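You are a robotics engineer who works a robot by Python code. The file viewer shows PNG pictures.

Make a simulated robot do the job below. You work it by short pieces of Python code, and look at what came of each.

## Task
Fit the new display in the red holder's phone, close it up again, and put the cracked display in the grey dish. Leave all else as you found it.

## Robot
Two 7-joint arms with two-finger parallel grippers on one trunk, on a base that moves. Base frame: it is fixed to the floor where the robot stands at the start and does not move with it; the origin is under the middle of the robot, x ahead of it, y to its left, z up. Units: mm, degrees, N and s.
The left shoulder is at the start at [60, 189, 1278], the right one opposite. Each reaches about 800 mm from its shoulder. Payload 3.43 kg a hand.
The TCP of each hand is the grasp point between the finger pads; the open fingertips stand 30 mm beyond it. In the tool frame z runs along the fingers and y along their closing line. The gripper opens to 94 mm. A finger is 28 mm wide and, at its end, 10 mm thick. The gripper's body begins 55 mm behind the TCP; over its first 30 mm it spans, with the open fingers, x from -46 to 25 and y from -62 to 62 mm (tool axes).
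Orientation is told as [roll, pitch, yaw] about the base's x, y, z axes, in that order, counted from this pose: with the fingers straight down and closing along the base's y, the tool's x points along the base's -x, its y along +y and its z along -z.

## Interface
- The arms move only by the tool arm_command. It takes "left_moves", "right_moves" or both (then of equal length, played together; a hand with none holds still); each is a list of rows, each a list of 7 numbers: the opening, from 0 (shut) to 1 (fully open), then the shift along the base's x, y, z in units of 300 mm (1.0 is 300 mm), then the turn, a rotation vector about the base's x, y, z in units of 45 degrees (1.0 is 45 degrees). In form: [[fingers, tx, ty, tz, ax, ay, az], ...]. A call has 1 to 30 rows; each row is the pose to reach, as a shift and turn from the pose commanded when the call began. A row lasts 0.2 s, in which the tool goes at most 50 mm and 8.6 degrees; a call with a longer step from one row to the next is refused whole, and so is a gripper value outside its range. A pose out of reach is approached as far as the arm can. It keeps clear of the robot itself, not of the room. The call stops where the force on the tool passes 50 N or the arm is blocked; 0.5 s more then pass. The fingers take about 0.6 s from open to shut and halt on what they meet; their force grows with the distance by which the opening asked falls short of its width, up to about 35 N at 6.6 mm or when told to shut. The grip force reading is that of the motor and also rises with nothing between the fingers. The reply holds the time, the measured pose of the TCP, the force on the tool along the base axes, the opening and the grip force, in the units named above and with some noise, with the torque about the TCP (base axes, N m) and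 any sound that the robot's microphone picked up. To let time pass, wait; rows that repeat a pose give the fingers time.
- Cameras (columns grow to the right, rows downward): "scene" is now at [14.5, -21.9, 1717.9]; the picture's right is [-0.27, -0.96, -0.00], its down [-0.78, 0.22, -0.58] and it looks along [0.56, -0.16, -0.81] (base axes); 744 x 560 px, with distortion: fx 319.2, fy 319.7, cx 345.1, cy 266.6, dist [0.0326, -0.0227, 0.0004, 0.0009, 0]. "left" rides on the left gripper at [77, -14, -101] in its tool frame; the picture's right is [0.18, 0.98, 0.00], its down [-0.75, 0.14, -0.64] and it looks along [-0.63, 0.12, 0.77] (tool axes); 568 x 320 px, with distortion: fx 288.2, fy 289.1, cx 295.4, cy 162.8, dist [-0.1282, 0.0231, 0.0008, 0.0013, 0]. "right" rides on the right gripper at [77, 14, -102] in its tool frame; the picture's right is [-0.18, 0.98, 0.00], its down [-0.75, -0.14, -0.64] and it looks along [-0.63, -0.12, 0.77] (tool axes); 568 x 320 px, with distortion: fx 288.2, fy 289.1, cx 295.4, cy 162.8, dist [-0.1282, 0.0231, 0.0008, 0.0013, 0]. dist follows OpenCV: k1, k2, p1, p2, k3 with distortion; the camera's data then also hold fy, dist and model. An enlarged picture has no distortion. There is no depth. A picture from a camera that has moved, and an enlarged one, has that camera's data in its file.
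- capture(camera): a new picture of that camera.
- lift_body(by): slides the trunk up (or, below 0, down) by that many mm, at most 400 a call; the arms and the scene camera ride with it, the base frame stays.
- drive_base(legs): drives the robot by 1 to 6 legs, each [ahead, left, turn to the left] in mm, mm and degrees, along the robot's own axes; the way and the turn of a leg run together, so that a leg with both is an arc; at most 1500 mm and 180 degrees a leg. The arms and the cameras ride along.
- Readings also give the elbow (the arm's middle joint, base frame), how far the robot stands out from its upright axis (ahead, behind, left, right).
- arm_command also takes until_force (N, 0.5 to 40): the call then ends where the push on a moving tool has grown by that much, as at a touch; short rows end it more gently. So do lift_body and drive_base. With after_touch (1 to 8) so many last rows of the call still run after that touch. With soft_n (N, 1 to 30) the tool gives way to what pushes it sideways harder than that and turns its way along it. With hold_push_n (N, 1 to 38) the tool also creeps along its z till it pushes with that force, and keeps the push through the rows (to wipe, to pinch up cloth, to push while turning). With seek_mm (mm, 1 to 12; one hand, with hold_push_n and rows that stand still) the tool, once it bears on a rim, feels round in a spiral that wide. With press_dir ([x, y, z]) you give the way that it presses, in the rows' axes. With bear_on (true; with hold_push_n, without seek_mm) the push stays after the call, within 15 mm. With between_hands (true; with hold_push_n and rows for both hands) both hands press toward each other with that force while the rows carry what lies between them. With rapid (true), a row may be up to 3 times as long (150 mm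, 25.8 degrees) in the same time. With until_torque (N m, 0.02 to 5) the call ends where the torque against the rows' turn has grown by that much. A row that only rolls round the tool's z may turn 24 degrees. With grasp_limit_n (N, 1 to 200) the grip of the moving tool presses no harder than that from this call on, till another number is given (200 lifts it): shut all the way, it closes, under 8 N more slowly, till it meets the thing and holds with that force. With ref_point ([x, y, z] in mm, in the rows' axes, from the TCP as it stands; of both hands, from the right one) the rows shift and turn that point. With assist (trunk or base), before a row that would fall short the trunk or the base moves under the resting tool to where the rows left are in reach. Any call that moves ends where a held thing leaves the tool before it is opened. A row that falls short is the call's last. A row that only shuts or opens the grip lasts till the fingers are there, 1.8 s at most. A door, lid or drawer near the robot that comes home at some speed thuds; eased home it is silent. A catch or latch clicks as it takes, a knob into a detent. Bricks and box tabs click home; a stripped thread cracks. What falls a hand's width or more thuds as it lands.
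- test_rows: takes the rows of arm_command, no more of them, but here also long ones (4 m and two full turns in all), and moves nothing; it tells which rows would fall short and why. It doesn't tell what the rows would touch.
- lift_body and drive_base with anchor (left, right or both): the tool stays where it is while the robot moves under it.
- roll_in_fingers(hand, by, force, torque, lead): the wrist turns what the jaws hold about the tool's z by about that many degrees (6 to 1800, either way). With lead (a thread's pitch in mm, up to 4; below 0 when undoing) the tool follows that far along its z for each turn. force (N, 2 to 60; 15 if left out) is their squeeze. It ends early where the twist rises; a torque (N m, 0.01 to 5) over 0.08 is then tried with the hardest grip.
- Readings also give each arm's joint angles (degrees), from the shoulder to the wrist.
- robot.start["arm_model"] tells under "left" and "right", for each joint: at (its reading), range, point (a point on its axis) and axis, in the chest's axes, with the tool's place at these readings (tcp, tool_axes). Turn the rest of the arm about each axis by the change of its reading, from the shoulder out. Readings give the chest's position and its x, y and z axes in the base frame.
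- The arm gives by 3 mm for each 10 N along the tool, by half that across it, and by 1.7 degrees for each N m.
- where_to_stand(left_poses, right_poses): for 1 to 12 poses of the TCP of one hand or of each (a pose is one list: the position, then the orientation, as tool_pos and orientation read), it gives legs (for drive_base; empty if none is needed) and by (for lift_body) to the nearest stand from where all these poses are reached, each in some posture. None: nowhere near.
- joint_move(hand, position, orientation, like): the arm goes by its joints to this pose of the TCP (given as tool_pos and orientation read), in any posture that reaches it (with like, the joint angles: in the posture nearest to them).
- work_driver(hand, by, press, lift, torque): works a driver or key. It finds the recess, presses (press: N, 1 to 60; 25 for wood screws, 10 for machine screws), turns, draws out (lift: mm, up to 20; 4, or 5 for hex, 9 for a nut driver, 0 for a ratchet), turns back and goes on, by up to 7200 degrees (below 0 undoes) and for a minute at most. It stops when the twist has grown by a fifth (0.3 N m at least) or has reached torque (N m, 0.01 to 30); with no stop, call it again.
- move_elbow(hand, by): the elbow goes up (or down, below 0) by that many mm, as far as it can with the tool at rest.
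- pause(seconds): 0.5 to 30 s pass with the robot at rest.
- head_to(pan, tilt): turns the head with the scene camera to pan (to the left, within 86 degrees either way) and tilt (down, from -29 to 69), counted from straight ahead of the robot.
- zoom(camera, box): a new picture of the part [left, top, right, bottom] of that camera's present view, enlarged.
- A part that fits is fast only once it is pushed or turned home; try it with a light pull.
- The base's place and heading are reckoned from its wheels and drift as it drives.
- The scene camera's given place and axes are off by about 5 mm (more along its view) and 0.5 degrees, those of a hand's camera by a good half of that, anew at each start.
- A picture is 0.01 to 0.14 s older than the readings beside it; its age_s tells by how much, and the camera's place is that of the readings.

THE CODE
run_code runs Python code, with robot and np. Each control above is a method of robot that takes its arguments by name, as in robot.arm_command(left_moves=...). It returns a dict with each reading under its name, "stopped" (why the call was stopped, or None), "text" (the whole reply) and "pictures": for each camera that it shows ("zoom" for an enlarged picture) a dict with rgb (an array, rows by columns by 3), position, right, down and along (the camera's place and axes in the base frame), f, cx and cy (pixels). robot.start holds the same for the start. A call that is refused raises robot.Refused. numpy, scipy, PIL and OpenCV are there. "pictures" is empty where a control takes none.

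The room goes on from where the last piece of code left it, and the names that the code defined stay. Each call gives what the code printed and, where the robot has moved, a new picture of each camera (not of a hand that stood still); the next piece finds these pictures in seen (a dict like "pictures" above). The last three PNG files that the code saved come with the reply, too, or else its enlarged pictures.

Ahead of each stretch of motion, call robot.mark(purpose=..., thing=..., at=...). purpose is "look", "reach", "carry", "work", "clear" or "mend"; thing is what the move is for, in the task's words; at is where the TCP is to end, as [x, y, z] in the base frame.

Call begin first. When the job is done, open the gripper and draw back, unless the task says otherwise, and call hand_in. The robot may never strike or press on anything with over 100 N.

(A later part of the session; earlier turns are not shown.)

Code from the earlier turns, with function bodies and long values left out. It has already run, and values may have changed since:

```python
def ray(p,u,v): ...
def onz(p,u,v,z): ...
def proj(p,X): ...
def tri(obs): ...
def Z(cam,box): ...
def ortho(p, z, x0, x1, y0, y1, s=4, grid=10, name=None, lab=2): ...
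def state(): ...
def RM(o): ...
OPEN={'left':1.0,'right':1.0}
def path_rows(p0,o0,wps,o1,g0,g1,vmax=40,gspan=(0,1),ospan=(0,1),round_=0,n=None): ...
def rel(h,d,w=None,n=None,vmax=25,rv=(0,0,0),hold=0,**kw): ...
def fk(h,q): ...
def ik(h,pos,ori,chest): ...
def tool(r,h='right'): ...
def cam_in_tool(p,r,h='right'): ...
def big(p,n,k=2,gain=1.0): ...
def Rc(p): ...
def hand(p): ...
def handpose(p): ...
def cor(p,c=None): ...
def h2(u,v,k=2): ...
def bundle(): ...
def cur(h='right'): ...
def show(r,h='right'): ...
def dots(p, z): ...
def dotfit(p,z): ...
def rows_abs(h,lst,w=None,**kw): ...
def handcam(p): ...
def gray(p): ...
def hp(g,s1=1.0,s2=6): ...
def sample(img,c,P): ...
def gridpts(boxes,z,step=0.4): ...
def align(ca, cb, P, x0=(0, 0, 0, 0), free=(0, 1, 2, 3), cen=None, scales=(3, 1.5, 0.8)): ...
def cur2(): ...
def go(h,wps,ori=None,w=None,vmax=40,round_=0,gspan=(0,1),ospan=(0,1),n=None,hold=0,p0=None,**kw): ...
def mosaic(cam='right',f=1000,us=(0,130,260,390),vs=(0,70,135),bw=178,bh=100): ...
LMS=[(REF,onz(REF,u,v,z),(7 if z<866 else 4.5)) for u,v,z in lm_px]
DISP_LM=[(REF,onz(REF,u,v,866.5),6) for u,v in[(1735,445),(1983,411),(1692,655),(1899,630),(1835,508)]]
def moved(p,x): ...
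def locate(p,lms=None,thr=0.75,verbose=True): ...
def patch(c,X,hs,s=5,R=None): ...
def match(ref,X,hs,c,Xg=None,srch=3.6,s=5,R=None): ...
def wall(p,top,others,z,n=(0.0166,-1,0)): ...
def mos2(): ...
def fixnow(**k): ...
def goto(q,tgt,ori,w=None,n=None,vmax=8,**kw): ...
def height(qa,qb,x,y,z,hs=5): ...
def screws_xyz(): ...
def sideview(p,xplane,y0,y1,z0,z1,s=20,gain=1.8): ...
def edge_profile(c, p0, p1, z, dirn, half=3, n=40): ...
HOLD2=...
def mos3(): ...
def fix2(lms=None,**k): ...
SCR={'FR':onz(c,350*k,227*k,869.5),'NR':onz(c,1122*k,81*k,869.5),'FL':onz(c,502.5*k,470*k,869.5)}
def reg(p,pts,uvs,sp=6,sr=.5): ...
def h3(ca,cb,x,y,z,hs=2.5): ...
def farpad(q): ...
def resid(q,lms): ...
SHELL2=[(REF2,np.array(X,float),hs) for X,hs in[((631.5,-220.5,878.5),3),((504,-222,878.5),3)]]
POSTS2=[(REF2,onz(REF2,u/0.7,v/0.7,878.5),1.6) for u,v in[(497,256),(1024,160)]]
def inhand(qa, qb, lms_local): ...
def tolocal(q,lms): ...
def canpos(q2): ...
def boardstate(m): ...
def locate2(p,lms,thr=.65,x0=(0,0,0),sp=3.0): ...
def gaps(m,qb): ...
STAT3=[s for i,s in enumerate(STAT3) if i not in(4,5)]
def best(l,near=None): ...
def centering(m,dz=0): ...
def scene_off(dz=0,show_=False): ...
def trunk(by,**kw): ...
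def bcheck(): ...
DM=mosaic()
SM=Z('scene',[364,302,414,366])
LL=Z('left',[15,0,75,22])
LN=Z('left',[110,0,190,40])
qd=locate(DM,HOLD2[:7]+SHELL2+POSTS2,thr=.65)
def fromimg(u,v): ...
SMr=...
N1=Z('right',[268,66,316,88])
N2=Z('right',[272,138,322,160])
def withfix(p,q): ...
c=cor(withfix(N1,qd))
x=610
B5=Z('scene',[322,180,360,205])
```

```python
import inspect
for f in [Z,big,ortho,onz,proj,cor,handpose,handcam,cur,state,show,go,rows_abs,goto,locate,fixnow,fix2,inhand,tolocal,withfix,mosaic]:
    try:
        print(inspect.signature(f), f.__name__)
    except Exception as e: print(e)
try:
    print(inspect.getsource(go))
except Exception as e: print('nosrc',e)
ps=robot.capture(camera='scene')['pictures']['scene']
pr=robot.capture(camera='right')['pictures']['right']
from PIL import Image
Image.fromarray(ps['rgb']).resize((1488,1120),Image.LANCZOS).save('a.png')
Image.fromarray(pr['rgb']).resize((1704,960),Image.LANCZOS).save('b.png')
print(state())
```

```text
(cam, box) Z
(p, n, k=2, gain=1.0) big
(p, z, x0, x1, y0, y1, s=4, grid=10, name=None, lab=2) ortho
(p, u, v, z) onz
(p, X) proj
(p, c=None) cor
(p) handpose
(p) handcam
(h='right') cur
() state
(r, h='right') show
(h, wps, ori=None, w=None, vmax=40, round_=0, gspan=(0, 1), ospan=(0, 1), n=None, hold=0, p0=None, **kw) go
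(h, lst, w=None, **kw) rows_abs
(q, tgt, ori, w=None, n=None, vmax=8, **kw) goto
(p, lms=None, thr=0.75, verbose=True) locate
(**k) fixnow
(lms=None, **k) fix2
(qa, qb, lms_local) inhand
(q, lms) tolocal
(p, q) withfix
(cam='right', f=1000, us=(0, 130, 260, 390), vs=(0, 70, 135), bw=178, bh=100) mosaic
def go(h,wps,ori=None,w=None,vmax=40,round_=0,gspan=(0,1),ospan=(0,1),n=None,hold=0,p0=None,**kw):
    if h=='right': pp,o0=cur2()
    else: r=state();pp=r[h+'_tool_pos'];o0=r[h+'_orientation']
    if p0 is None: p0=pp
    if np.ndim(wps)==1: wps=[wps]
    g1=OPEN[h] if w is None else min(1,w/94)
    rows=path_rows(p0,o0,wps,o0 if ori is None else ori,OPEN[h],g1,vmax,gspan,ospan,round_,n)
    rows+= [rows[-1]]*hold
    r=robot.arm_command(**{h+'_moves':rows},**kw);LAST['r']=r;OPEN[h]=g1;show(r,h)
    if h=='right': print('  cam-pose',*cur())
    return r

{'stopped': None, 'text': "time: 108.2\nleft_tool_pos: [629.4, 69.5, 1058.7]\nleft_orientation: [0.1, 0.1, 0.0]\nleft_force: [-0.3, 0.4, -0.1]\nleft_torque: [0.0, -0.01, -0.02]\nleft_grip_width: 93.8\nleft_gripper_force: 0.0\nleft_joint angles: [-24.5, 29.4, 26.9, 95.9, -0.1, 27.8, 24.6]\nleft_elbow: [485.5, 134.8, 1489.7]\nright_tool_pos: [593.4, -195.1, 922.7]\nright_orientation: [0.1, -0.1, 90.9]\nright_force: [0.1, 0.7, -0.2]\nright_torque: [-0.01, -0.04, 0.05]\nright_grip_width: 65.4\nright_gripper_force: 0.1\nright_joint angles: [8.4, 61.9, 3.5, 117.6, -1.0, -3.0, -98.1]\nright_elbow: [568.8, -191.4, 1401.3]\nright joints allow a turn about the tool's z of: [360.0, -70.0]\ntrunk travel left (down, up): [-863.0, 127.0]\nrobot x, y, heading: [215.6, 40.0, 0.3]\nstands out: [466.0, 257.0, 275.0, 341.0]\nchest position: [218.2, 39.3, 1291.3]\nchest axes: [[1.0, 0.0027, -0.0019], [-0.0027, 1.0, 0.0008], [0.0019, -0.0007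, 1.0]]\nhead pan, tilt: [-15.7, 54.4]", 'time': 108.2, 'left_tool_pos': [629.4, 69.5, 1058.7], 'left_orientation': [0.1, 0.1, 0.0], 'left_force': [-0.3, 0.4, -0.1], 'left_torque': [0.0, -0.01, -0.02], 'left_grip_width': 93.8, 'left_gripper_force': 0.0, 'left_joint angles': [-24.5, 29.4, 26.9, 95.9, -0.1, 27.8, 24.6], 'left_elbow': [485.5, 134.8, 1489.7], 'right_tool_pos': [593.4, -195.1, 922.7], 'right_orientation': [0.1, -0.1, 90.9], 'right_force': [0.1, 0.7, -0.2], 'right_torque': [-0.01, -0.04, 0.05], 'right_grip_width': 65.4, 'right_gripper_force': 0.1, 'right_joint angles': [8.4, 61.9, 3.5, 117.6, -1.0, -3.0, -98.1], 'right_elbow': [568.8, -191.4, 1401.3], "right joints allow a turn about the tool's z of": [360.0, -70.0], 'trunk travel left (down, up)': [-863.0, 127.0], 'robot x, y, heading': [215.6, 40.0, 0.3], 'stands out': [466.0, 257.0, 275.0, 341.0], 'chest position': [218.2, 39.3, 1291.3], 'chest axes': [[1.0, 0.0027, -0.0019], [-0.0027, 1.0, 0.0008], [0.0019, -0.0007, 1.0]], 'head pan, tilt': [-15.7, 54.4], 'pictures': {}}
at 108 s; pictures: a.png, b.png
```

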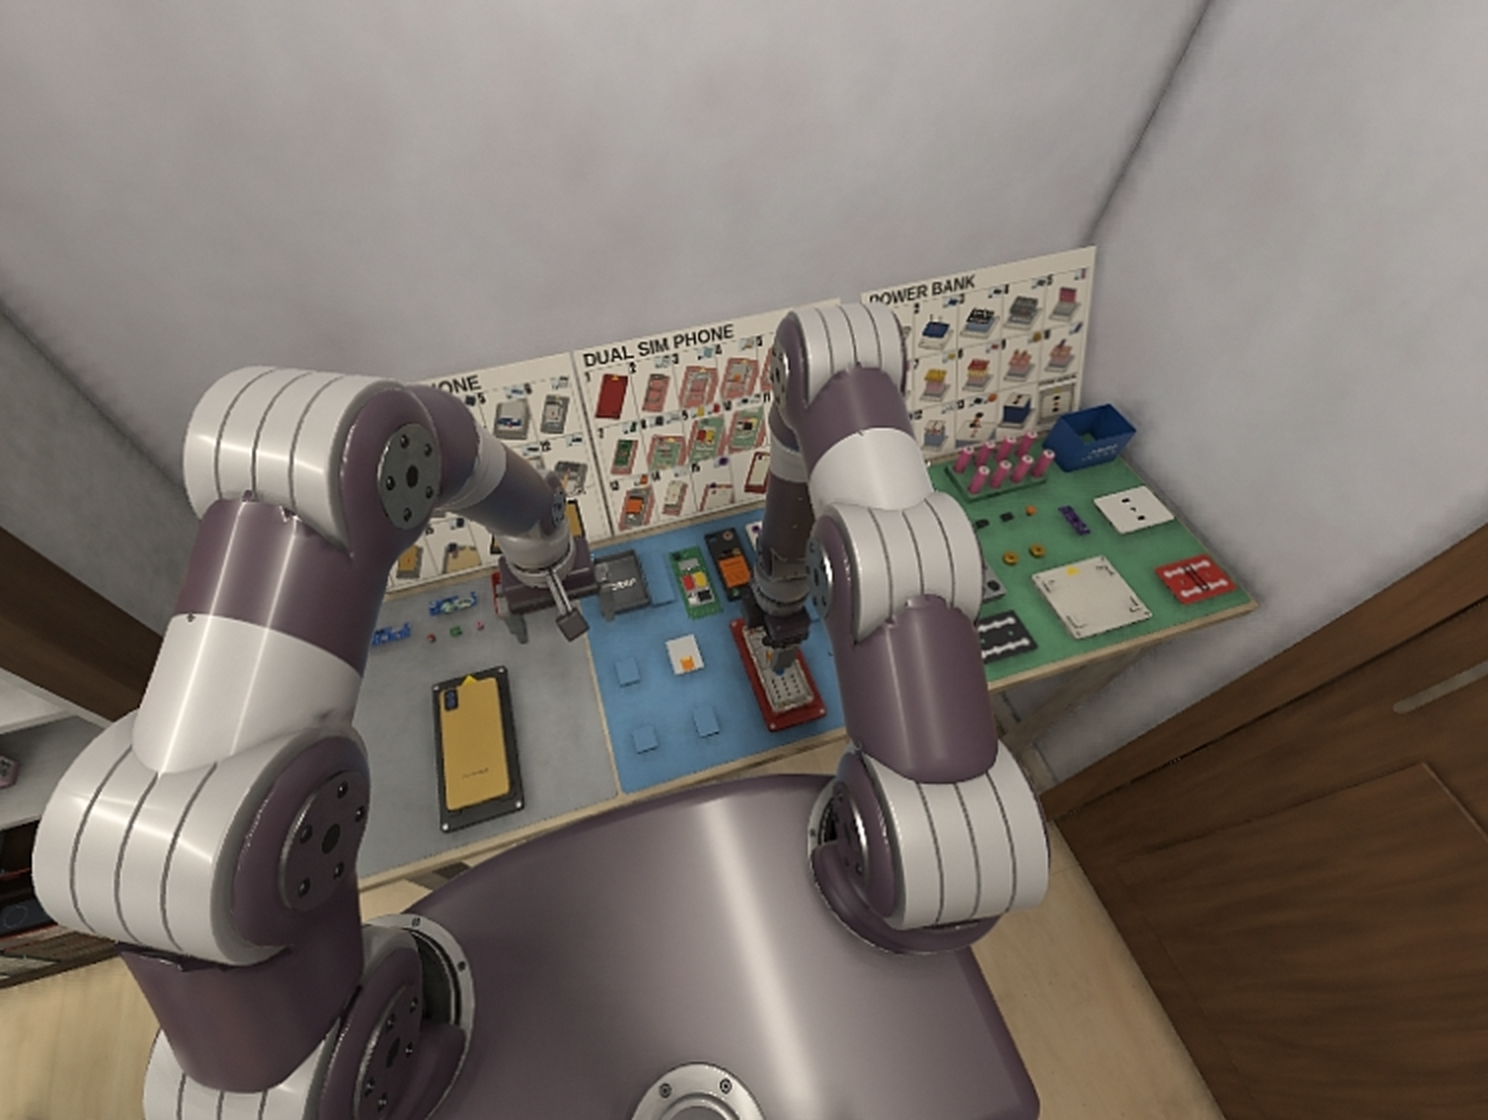

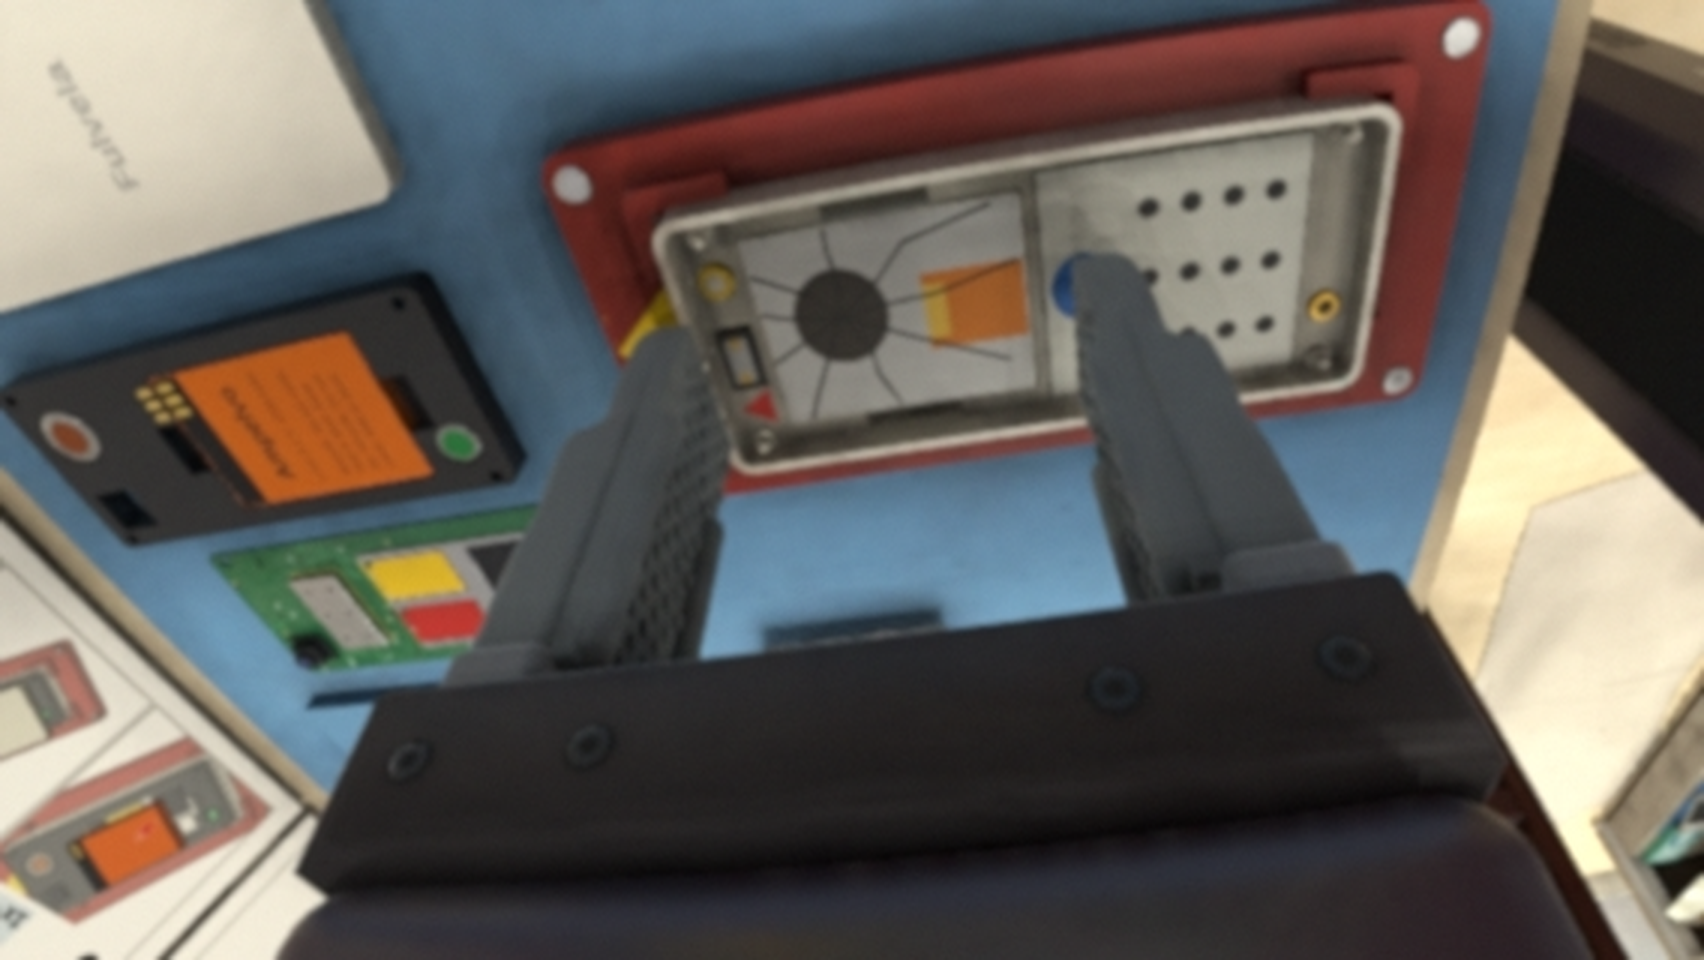

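```python
p=Z('right',[225,45,375,160]); big(p,'a.png',2,1.2)
p=Z('scene',[290,160,400,270]); big(p,'b.png',2,1.1)
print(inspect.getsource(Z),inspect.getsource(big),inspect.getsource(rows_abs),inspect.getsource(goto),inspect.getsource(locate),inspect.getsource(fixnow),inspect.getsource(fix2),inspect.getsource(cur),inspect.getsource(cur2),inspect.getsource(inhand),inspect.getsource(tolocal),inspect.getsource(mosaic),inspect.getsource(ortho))
```

```text
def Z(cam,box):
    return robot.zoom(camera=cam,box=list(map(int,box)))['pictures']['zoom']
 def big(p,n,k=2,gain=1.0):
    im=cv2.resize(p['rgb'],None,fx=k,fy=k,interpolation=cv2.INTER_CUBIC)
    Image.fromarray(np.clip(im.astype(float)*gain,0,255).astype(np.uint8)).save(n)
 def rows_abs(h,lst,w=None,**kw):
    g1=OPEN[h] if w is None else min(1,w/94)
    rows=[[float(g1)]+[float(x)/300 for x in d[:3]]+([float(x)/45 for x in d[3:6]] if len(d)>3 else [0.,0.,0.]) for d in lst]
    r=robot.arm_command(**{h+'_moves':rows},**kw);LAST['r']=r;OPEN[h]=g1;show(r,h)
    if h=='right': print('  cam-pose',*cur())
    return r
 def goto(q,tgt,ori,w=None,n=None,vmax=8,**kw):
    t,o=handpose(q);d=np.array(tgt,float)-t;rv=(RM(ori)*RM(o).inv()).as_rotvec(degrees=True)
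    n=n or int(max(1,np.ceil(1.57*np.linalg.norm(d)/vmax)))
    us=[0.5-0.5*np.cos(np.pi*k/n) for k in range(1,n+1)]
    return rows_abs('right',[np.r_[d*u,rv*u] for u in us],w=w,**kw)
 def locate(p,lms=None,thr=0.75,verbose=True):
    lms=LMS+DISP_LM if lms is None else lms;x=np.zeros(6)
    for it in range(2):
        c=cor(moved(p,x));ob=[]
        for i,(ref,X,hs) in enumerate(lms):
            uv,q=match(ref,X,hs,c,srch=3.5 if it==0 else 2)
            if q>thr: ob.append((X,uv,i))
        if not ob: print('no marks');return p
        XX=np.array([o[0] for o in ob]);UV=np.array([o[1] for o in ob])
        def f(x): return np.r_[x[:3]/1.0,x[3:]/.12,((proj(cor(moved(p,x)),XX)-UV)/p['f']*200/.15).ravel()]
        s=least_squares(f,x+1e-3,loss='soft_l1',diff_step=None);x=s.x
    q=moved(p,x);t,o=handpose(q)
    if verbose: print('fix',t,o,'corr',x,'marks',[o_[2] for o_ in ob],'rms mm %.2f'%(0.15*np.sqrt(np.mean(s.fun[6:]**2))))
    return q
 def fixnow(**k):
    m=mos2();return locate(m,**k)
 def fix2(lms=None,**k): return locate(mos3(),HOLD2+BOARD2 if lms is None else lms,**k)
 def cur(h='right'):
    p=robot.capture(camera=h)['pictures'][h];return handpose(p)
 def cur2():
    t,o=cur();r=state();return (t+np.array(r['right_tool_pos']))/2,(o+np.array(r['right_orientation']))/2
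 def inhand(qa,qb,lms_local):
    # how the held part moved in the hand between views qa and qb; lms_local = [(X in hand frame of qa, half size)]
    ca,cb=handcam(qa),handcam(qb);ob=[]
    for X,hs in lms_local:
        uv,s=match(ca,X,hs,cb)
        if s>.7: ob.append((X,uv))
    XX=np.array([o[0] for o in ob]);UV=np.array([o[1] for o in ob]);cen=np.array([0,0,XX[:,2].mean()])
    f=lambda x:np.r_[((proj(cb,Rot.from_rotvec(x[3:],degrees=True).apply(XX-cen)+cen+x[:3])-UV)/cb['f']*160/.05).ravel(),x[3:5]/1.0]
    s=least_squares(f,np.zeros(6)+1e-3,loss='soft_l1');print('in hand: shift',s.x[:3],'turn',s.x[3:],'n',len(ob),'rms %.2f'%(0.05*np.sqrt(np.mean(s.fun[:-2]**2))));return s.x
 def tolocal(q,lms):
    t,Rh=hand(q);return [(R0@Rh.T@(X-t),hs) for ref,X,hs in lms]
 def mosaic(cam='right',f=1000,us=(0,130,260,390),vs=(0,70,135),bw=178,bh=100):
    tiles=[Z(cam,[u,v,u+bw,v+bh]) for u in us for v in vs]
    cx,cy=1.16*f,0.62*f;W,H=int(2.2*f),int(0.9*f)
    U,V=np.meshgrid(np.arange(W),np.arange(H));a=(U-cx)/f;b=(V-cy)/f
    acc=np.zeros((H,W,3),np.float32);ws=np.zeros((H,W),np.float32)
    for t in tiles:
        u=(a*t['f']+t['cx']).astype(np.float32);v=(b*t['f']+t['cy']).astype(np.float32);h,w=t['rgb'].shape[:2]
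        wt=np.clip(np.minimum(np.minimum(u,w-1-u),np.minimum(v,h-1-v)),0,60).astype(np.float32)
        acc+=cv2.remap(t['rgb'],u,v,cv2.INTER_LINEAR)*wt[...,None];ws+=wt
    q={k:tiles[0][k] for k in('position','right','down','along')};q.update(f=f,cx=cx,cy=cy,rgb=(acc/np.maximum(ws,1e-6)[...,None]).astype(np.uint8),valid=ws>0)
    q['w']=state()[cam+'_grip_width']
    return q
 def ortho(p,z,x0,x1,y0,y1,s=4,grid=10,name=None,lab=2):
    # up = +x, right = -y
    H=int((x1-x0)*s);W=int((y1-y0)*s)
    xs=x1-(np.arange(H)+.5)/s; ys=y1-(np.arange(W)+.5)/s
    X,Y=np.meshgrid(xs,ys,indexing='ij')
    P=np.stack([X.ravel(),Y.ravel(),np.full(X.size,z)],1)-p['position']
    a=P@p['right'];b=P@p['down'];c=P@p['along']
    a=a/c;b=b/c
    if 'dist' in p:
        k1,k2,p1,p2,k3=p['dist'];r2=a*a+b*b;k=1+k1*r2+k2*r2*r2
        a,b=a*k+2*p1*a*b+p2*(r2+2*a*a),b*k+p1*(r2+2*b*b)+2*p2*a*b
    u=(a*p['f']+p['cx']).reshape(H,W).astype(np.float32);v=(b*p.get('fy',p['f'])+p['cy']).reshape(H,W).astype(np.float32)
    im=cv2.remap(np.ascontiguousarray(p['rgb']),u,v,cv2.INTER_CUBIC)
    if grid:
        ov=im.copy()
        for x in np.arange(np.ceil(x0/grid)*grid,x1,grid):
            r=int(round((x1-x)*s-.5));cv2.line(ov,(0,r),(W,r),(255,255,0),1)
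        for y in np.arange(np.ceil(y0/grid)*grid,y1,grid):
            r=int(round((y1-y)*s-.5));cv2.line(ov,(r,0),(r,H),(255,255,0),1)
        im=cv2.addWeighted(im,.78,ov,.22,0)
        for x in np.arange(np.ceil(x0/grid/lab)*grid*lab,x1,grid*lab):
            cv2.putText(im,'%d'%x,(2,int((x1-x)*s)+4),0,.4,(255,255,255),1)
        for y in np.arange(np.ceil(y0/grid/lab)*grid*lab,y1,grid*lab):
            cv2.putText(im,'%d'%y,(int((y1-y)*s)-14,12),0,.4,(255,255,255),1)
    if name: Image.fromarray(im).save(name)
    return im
at 108 s; pictures: a.png, b.png
```

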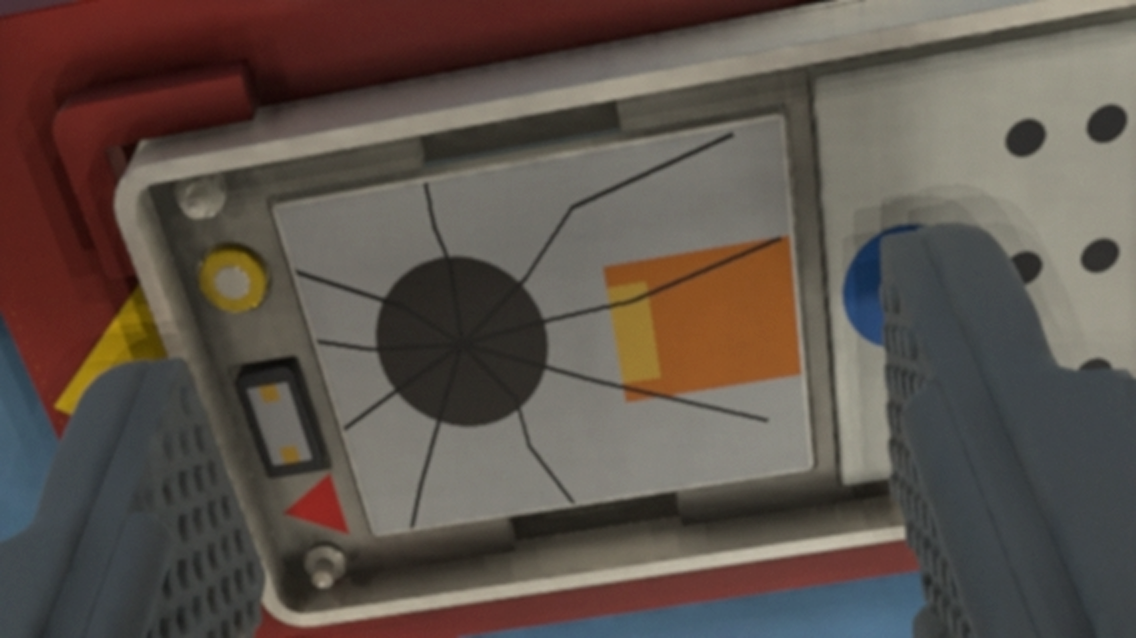

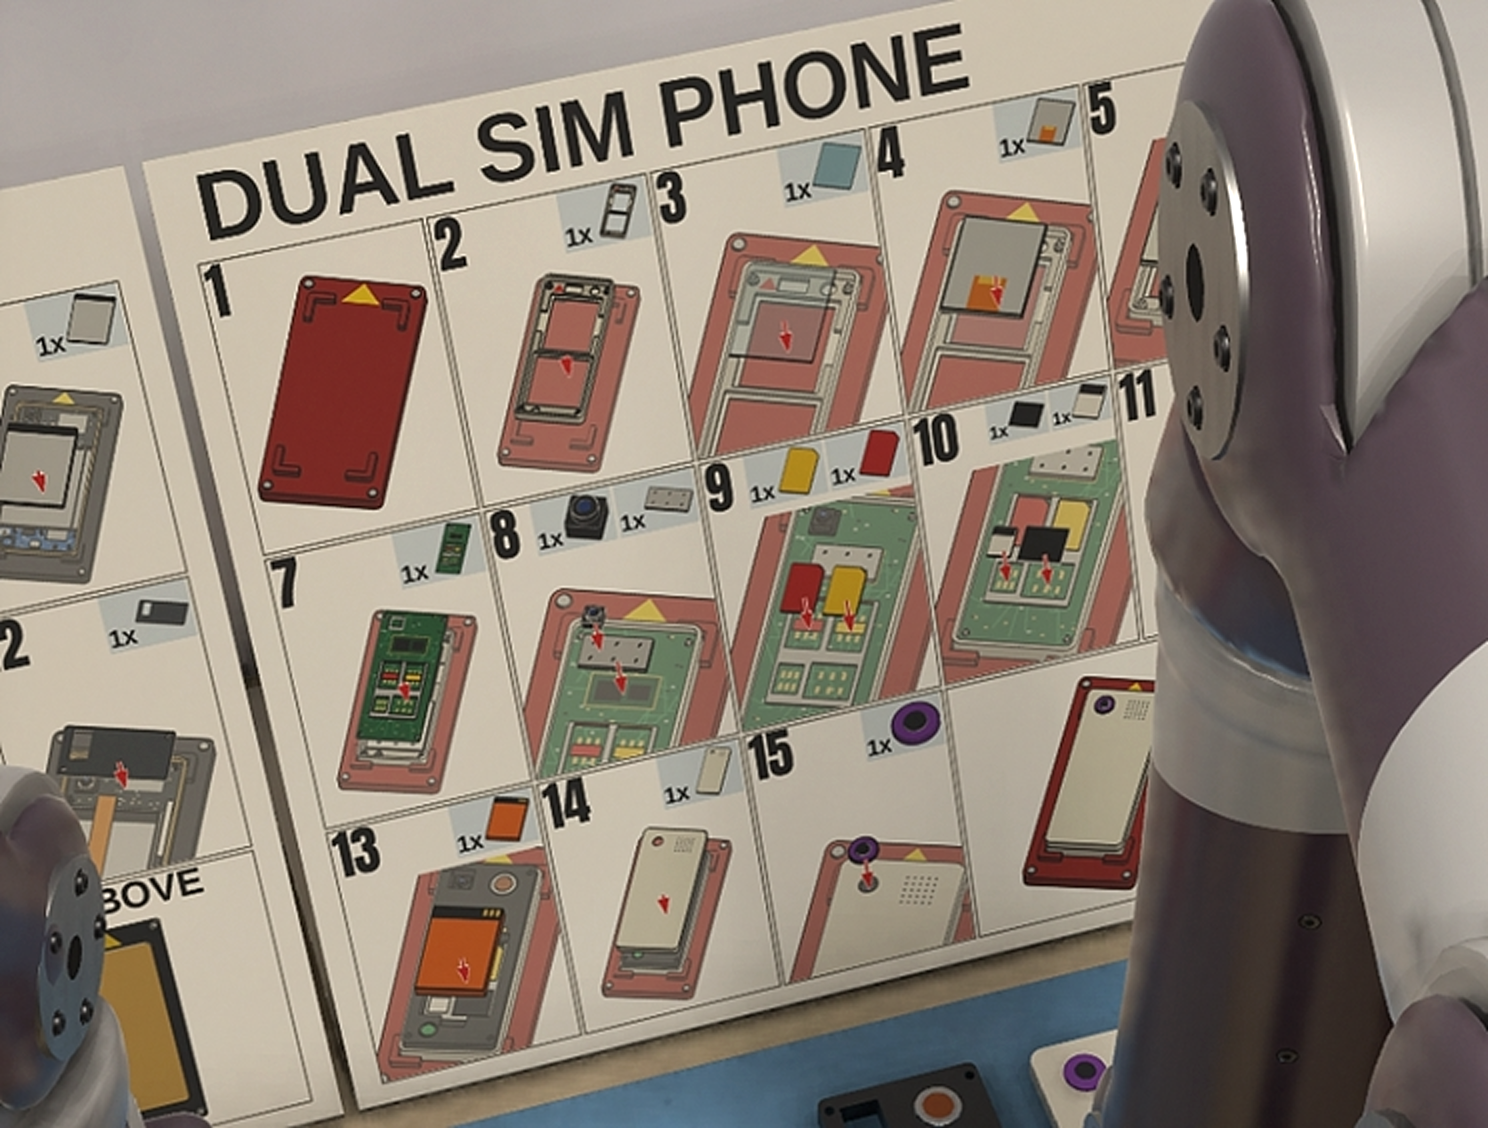

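```python
robot.mark(purpose='reach',thing="phone's front shell",at=[583,-194.3,905.3])
r=go('right',[[583,-194.4,914.5]],ori=[0,0,1.0],n=20)
m=mos2(); qs0=locate(m); qs0b=locate(m,STAT3)
big(qs0,'a.png',0.8,1.2)
ortho(cor(qs0),878.5,490,660,-250,-140,s=6,name='b.png');
```

```text
t 112.4 stop None pos [583.3, -194.7, 913.7] ori [0.3, 0.4, 1.3] F [0.1, 1.3, 0.7] T [-0.02, 0.04, -0.04] w 65.4 gf 0.1
  cam-pose [ 582.98 -195.36  914.  ] [0.33 0.39 1.23]
fix [ 584.13 -194.89  913.66] [0.32 0.32 1.16] corr [ 1.16  0.47 -0.34 -0.01 -0.07 -0.07] marks [2, 3, 6, 7, 10, 11, 12, 13, 15, 16, 18, 19] rms mm 0.09
fix [ 584.2  -194.86  913.64] [0.33 0.36 1.16] corr [ 1.23  0.5  -0.36 -0.   -0.03 -0.07] marks [0, 1, 2, 3, 4, 5, 6, 7] rms mm 0.09
at 112 s; pictures: scene, right, a.png, b.png
```

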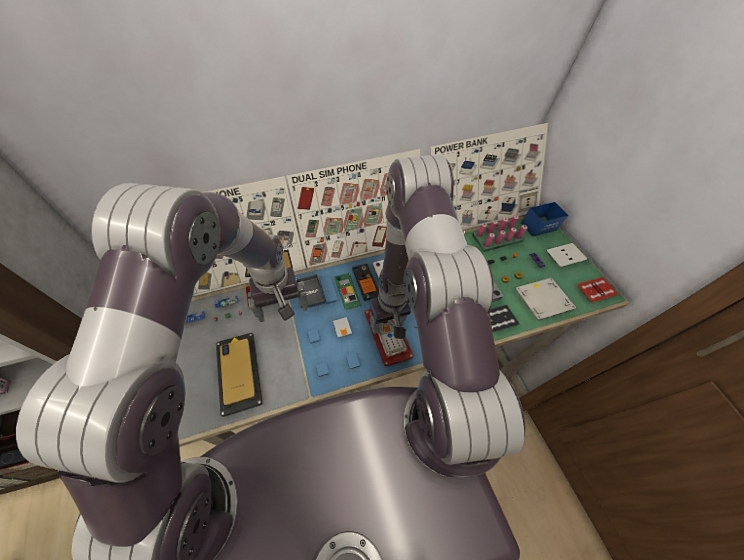

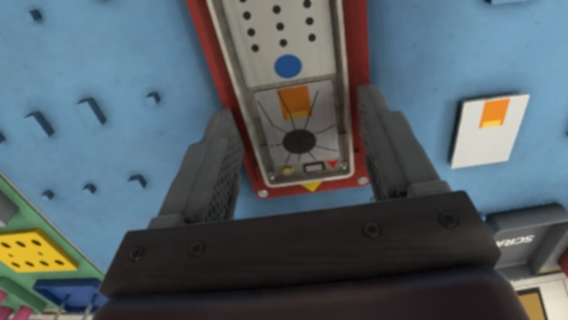

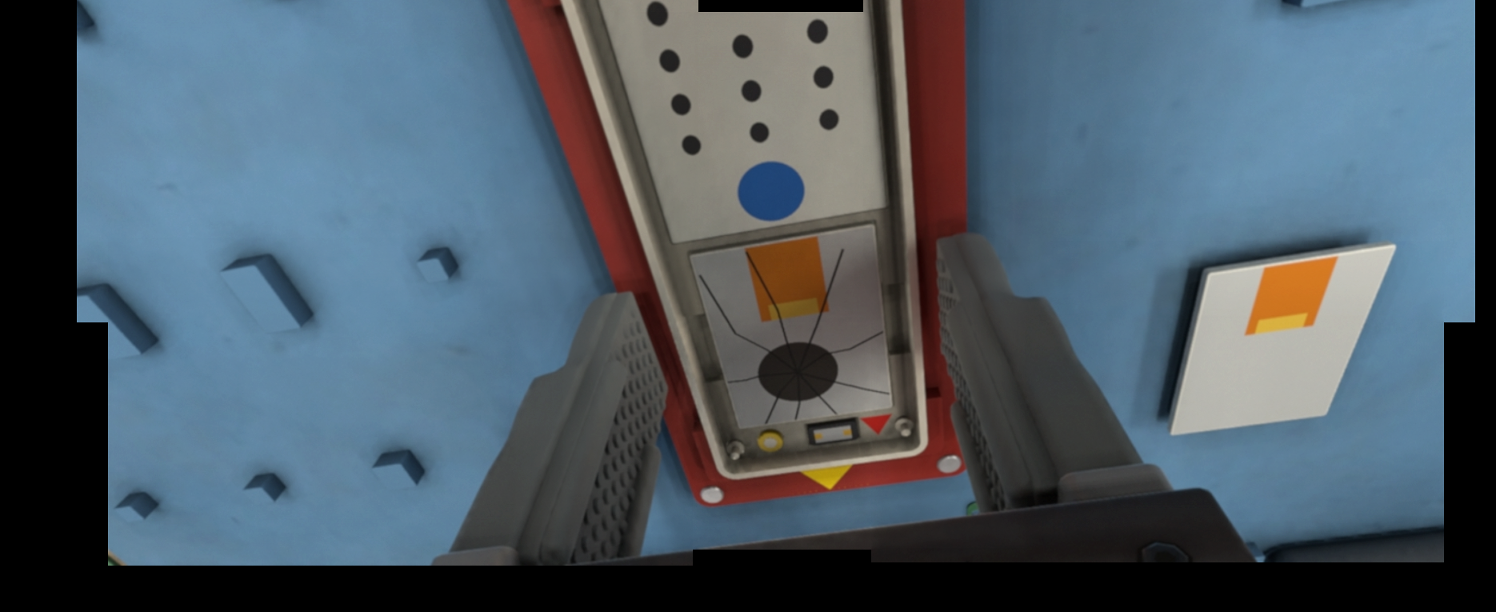

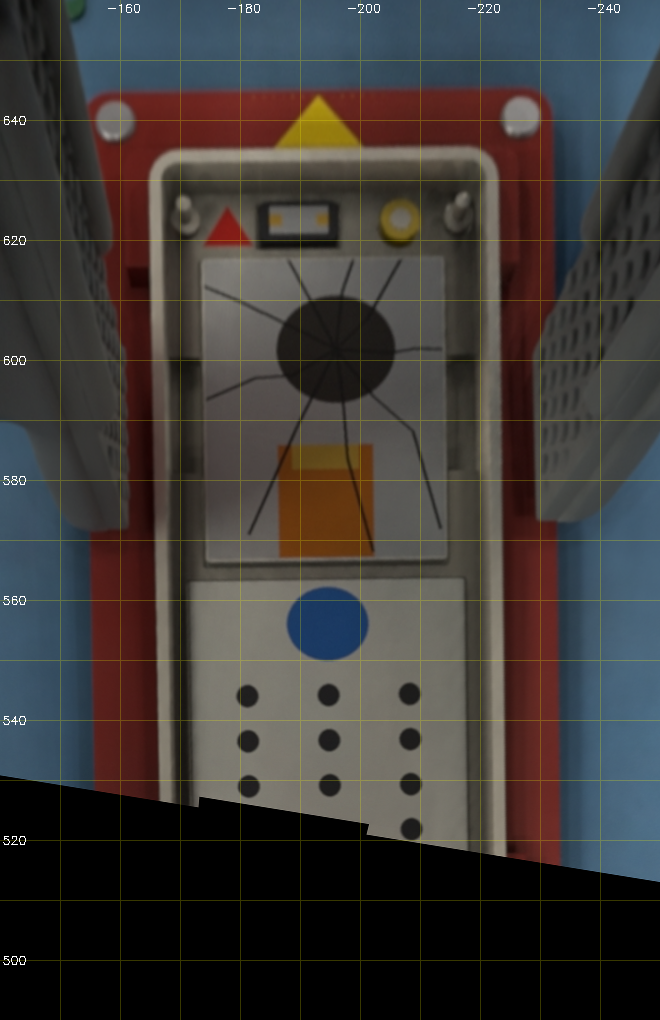

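```python
r=goto(qs0,[585,-194.1,905.4],[0,0,1.05],n=4)
m=mos2(); qs1=locate(m); _=locate(m,STAT3)
big(qs1,'a.png',0.8,1.2)
print([ (i,np.round(X,1).tolist(),hs) for i,(ref,X,hs) in enumerate(LMS+DISP_LM)])
print([ (i,np.round(X,1).tolist(),hs) for i,(ref,X,hs) in enumerate(STAT3)])
```

```text
t 113.5 stop None pos [584.5, -194.0, 905.6] ori [-0.2, 0.2, 1.4] F [-0.3, -0.7, -0.7] T [0.02, -0.01, 0.01] w 65.4 gf 0.0
  cam-pose [ 584.67 -193.37  904.26] [-0.3   0.09  1.38]
fix [ 585.58 -193.45  904.75] [-0.26  0.08  1.17] corr [ 0.9  -0.09  0.49  0.03 -0.01 -0.21] marks [2, 3, 6, 7, 10, 11, 12, 13, 15, 18, 19] rms mm 0.12
fix [ 585.6  -193.46  904.71] [-0.26  0.09  1.17] corr [ 0.92 -0.1   0.45  0.03  0.   -0.21] marks [0, 1, 2, 3, 4, 5, 6, 7] rms mm 0.09
[(0, [505.1, -280.0, 864.0], 7), (1, [506.0, -325.5, 864.0], 7), (2, [566.8, -279.3, 864.0], 7), (3, [567.3, -325.5, 864.0], 7), (4, [567.6, -370.1, 864.0], 7), (5, [568.8, -416.0, 864.0], 7), (6, [628.4, -324.0, 864.0], 7), (7, [629.2, -369.5, 864.0], 7), (8, [629.6, -413.9, 864.0], 7), (9, [542.1, -88.1, 864.0], 7), (10, [650.3, -229.6, 869.0], 4.5), (11, [649.3, -157.4, 869.0], 4.5), (12, [653.0, -193.7, 868.5], 4.5), (13, [619.6, -162.3, 872.5], 4.5), (14, [640.2, 0.4, 864.0], 7), (15, [597.8, -94.2, 866.5], 6), (16, [597.7, -51.9, 866.5], 6), (17, [650.6, -92.2, 866.5], 6), (18, [650.5, -50.1, 866.5], 6), (19, [615.3, -72.3, 866.5], 6)]
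[(0, [566.8, -279.3, 864.0], 7), (1, [567.3, -325.5, 864.0], 7), (2, [628.4, -324.0, 864.0], 7), (3, [629.2, -369.5, 864.0], 7), (4, [597.8, -94.2, 866.5], 6), (5, [650.6, -92.2, 866.5], 6), (6, [650.5, -50.1, 866.5], 6), (7, [615.3, -72.3, 866.5], 6)]
at 114 s; pictures: scene, right, a.png
```

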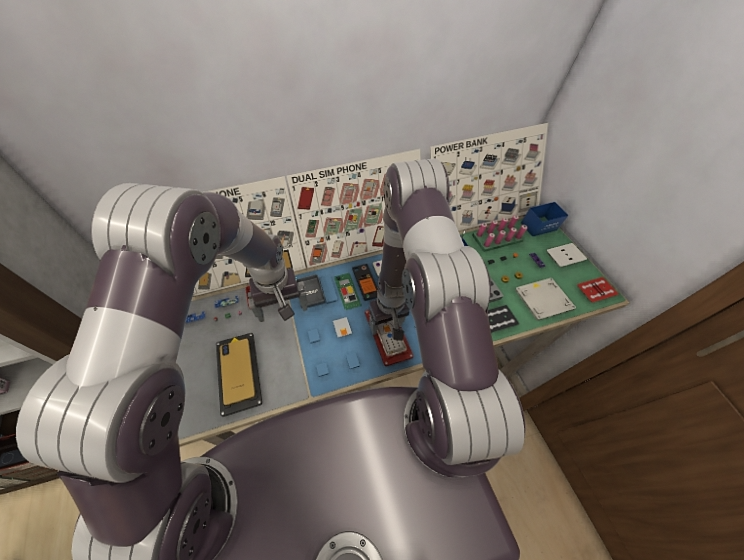

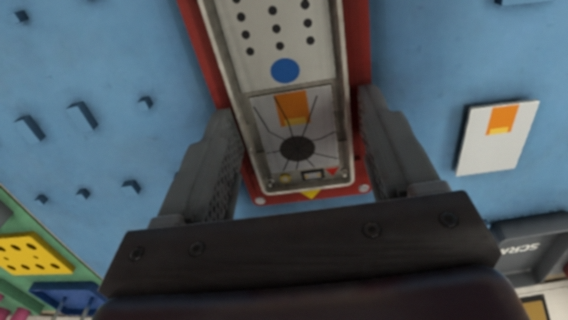

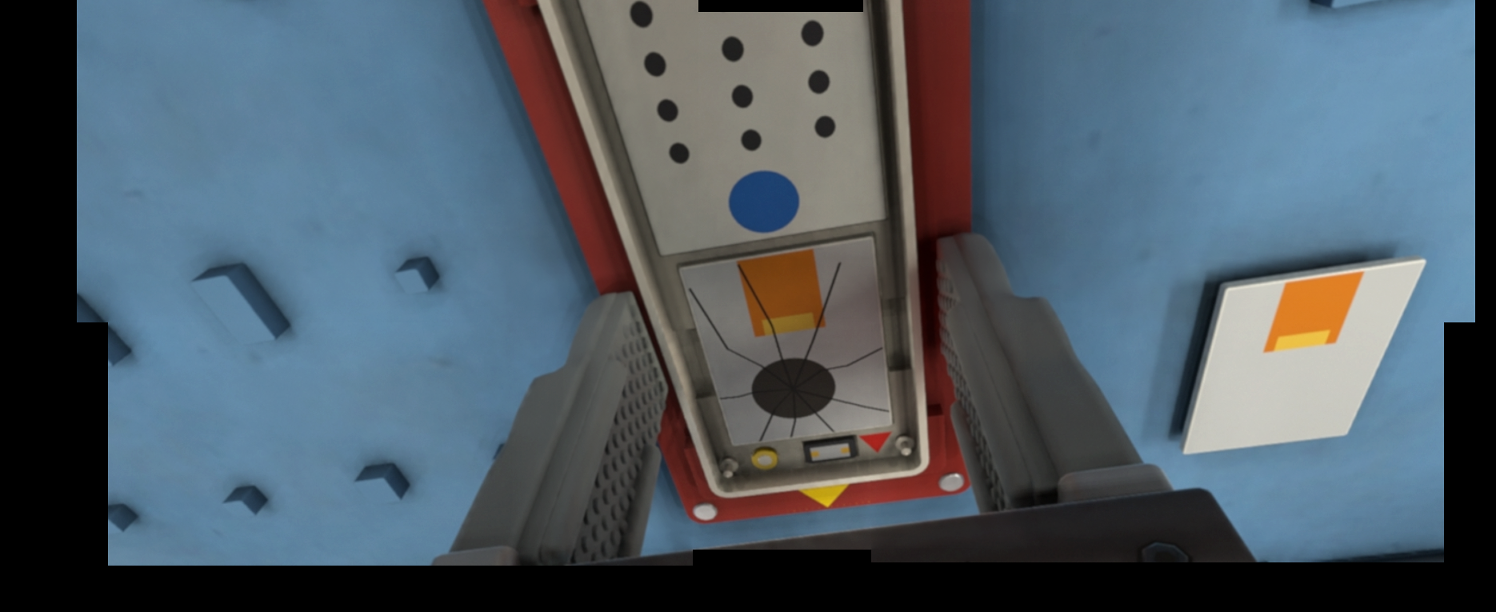

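```python
d=[0,-0.55,0.7,0.15,0,-0.08]
rows=[[w/94,d[0]/300,d[1]/300,d[2]/300,d[3]/45,d[4]/45,d[5]/45] for w in (61.5,58,55,54,54)]
r=robot.arm_command(right_moves=rows);OPEN['right']=54/94;show(r);print([l for l in r['text'].split('\n') if 'sound' in l.lower() or 'hear' in l.lower()])
m=mos2(); qshell=locate(m); _=locate(m,STAT3)
big(qshell,'a.png',0.8,1.2)
```

```text
t 114.8 stop None pos [583.7, -194.2, 905.5] ori [-0.4, -0.1, 0.8] F [-0.7, -1.9, -1.0] T [-0.04, -0.01, 0.02] w 57.0 gf 16.9
[]
fix [ 585.17 -194.06  905.67] [-0.35 -0.25  0.71] corr [ 0.32 -0.59 -0.67 -0.02  0.01 -0.04] marks [2, 3, 6, 7, 10, 12, 15, 18, 19] rms mm 0.12
fix [ 585.2  -194.05  905.63] [-0.35 -0.24  0.71] corr [ 0.36 -0.59 -0.7  -0.02  0.02 -0.04] marks [0, 1, 2, 3, 4, 5, 6, 7] rms mm 0.09
at 115 s; pictures: scene, right, a.png
```

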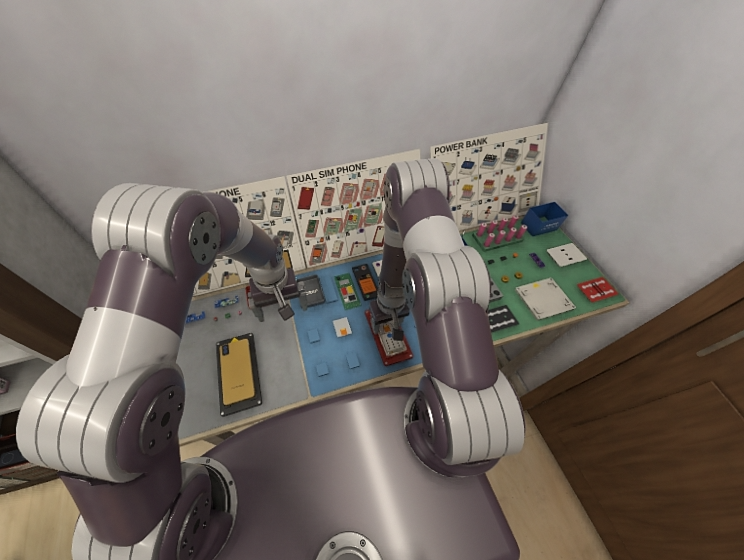

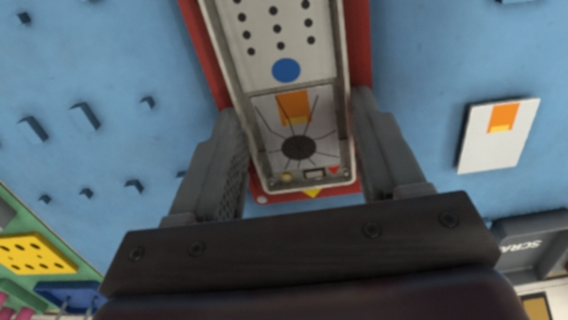

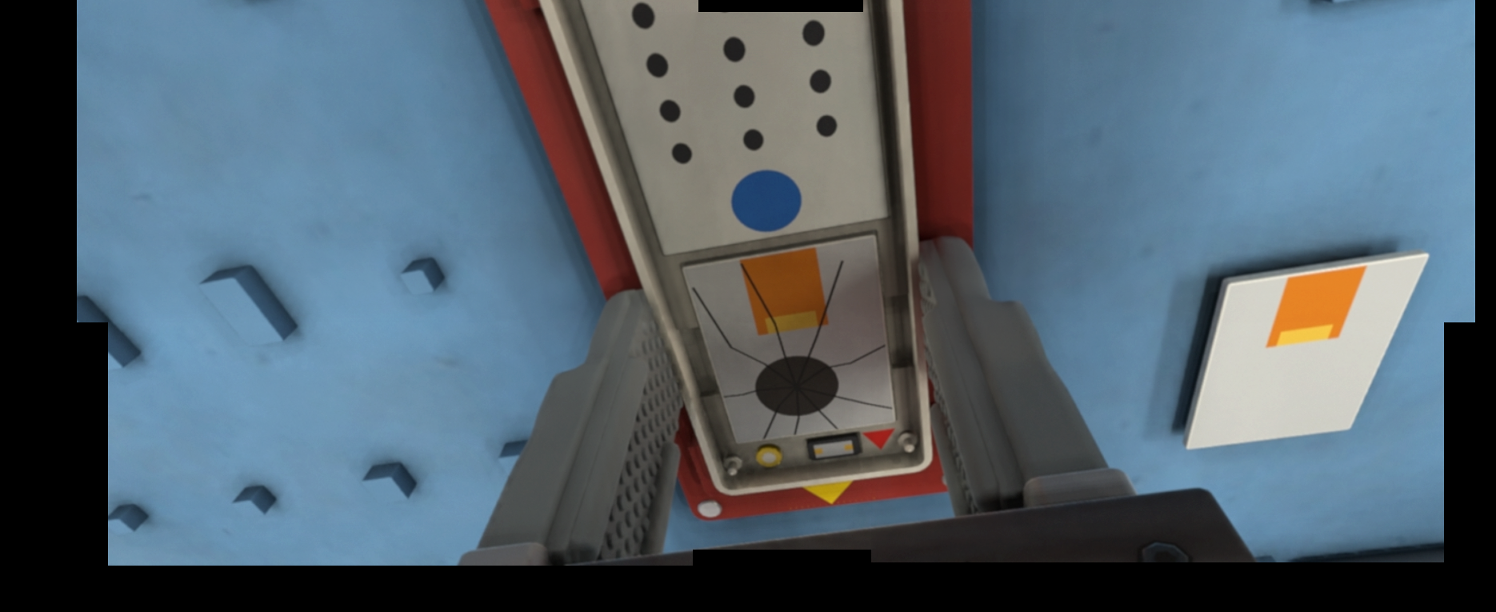

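```python
cs=cor(qshell)
def lm_at(c,u,v,z,hs): return (c,np.array(onz(c,u,v,z)),hs)
k=1/0.8
SHM=[lm_at(cs,682*k,153*k,874.2,3.5),lm_at(cs,826*k,126*k,874.2,3.5),lm_at(cs,657*k,65*k,874.2,3.5),lm_at(cs,820*k,81*k,874.2,3.5),lm_at(cs,766*k,200*k,874.2,8),
     lm_at(cs,769*k,455*k,874.2,4),lm_at(cs,833*k,447*k,874.2,4.5),lm_at(cs,879*k,439*k,873.0,3.5)]
DSM=[lm_at(cs,793*k,322*k,874.2,8),lm_at(cs,797*k,385*k,874.2,11)]
print([np.round(X,1) for _,X,_ in SHM+DSM])
SHL=tolocal(qshell,SHM)
robot.mark(purpose='work',thing="phone's front shell",at=[585,-194.1,913.5])
r=rows_abs('right',[[0,0,z] for z in (0.6,1.4,2.3,3.3,4.4,5.6,6.8,7.8,8.0)])
m=mos2(); qsh_up=locate(m); inhand(qshell,qsh_up,SHL)
big(qsh_up,'a.png',0.8,1.2)
```

```text
[array([ 545.6, -208.9,  874.2]), array([ 545.3, -181.2,  874.2]), array([ 530.1, -209.2,  874.2]), array([ 537.4, -181.2,  874.2]), array([ 557.3, -194.8,  874.2]), array([ 626.4, -207.2,  874.2]), array([ 626.4, -190. ,  874.2]), array([ 626.7, -177.7,  873. ]), array([ 586.4, -194.1,  874.2]), array([ 604.4, -196.1,  874.2])]
t 116.7 stop None pos [582.9, -194.4, 914.1] ori [-0.3, -0.1, 0.8] F [-1.0, -0.3, 0.0] T [-0.02, -0.02, 0.0] w 57.0 gf 17.0
   > heard: pop
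  cam-pose [ 583.54 -193.26  913.34] [-0.38 -0.18  0.89]
fix [ 584.5  -194.08  913.31] [-0.25 -0.24  0.74] corr [ 0.96 -0.82 -0.03  0.13 -0.06 -0.15] marks [2, 3, 6, 7, 10, 13, 15, 16, 18, 19] rms mm 0.23
in hand: shift [ 0.03  0.02 -0.01] turn [-0.03 -0.02  0.01] n 8 rms 0.01
at 117 s; pictures: scene, right, a.png
```

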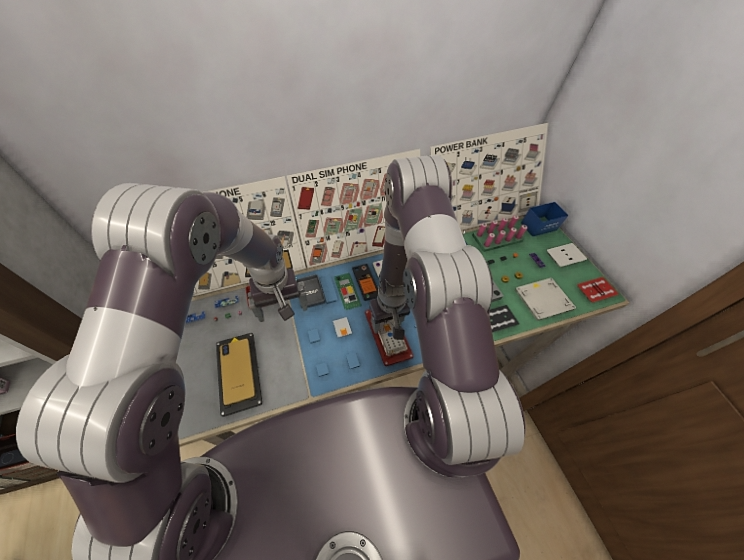

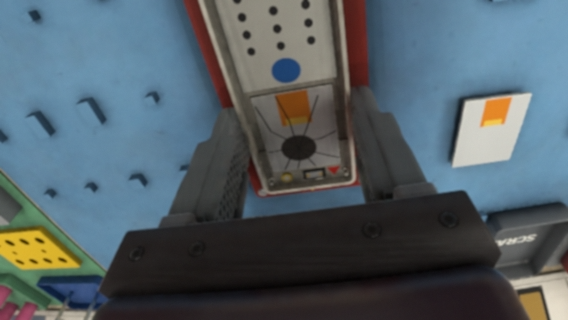

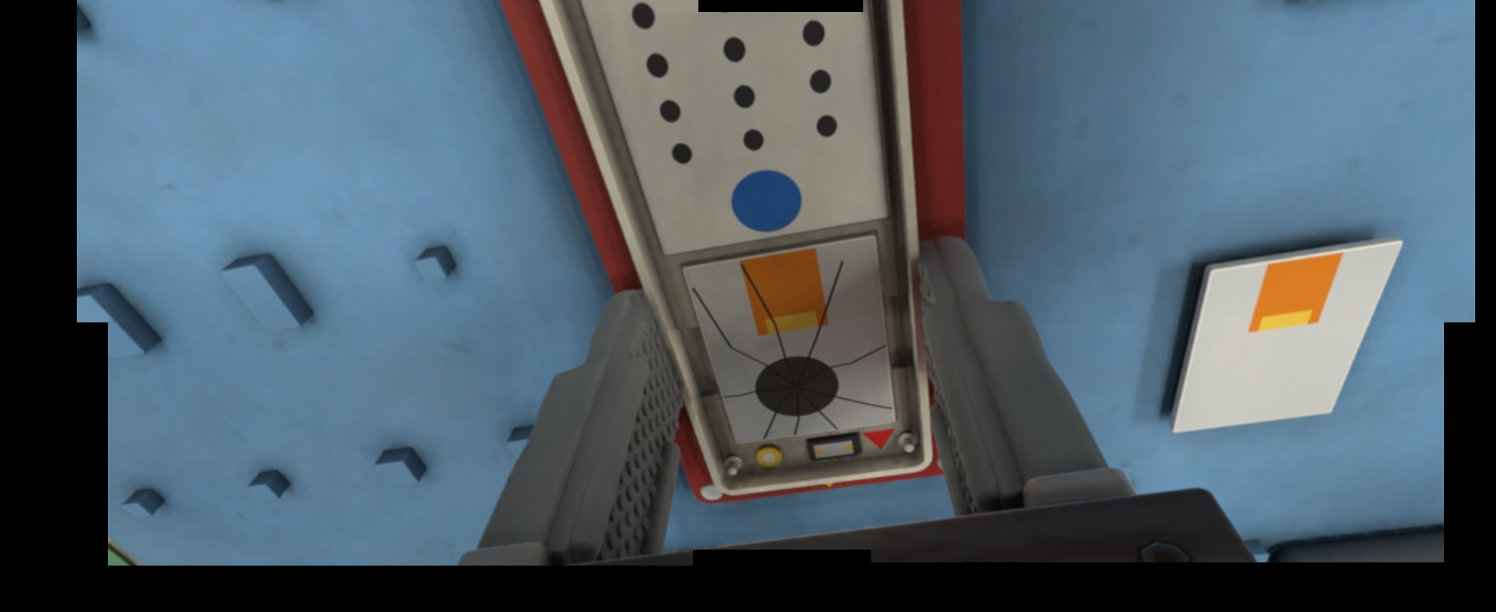

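```python
robot.mark(purpose='carry',thing="phone's front shell",at=[620.2,-167.1,905.7])
r=goto(qsh_up,[620.2,-167.1,911.5],[-0.35,-0.25,0.71],n=7)
m=mos2(); qp0=locate(m,STAT3+[LMS[14]]); inhand(qshell,qp0,SHL)
big(qp0,'a.png',0.8,1.2)
p=Z('scene',[355,295,425,370]); big(p,'b.png',1.5,1.2)
```

```text
t 118.4 stop None pos [618.6, -167.0, 911.9] ori [0.0, -0.3, 0.8] F [-0.1, 0.8, -0.1] T [0.01, 0.01, 0.0] w 57.0 gf 16.4
  cam-pose [ 618.49 -167.29  911.98] [-0.02 -0.28  0.84]
fix [ 619.5  -167.06  912.45] [ 0.3  -0.32  0.71] corr [ 1.01  0.23  0.47  0.32 -0.04 -0.13] marks [2, 4, 5, 6, 7] rms mm 0.22
in hand: shift [ 0.03  0.02 -0.  ] turn [-0.05 -0.02  0.01] n 8 rms 0.01
at 118 s; pictures: scene, right, a.png, b.png
```

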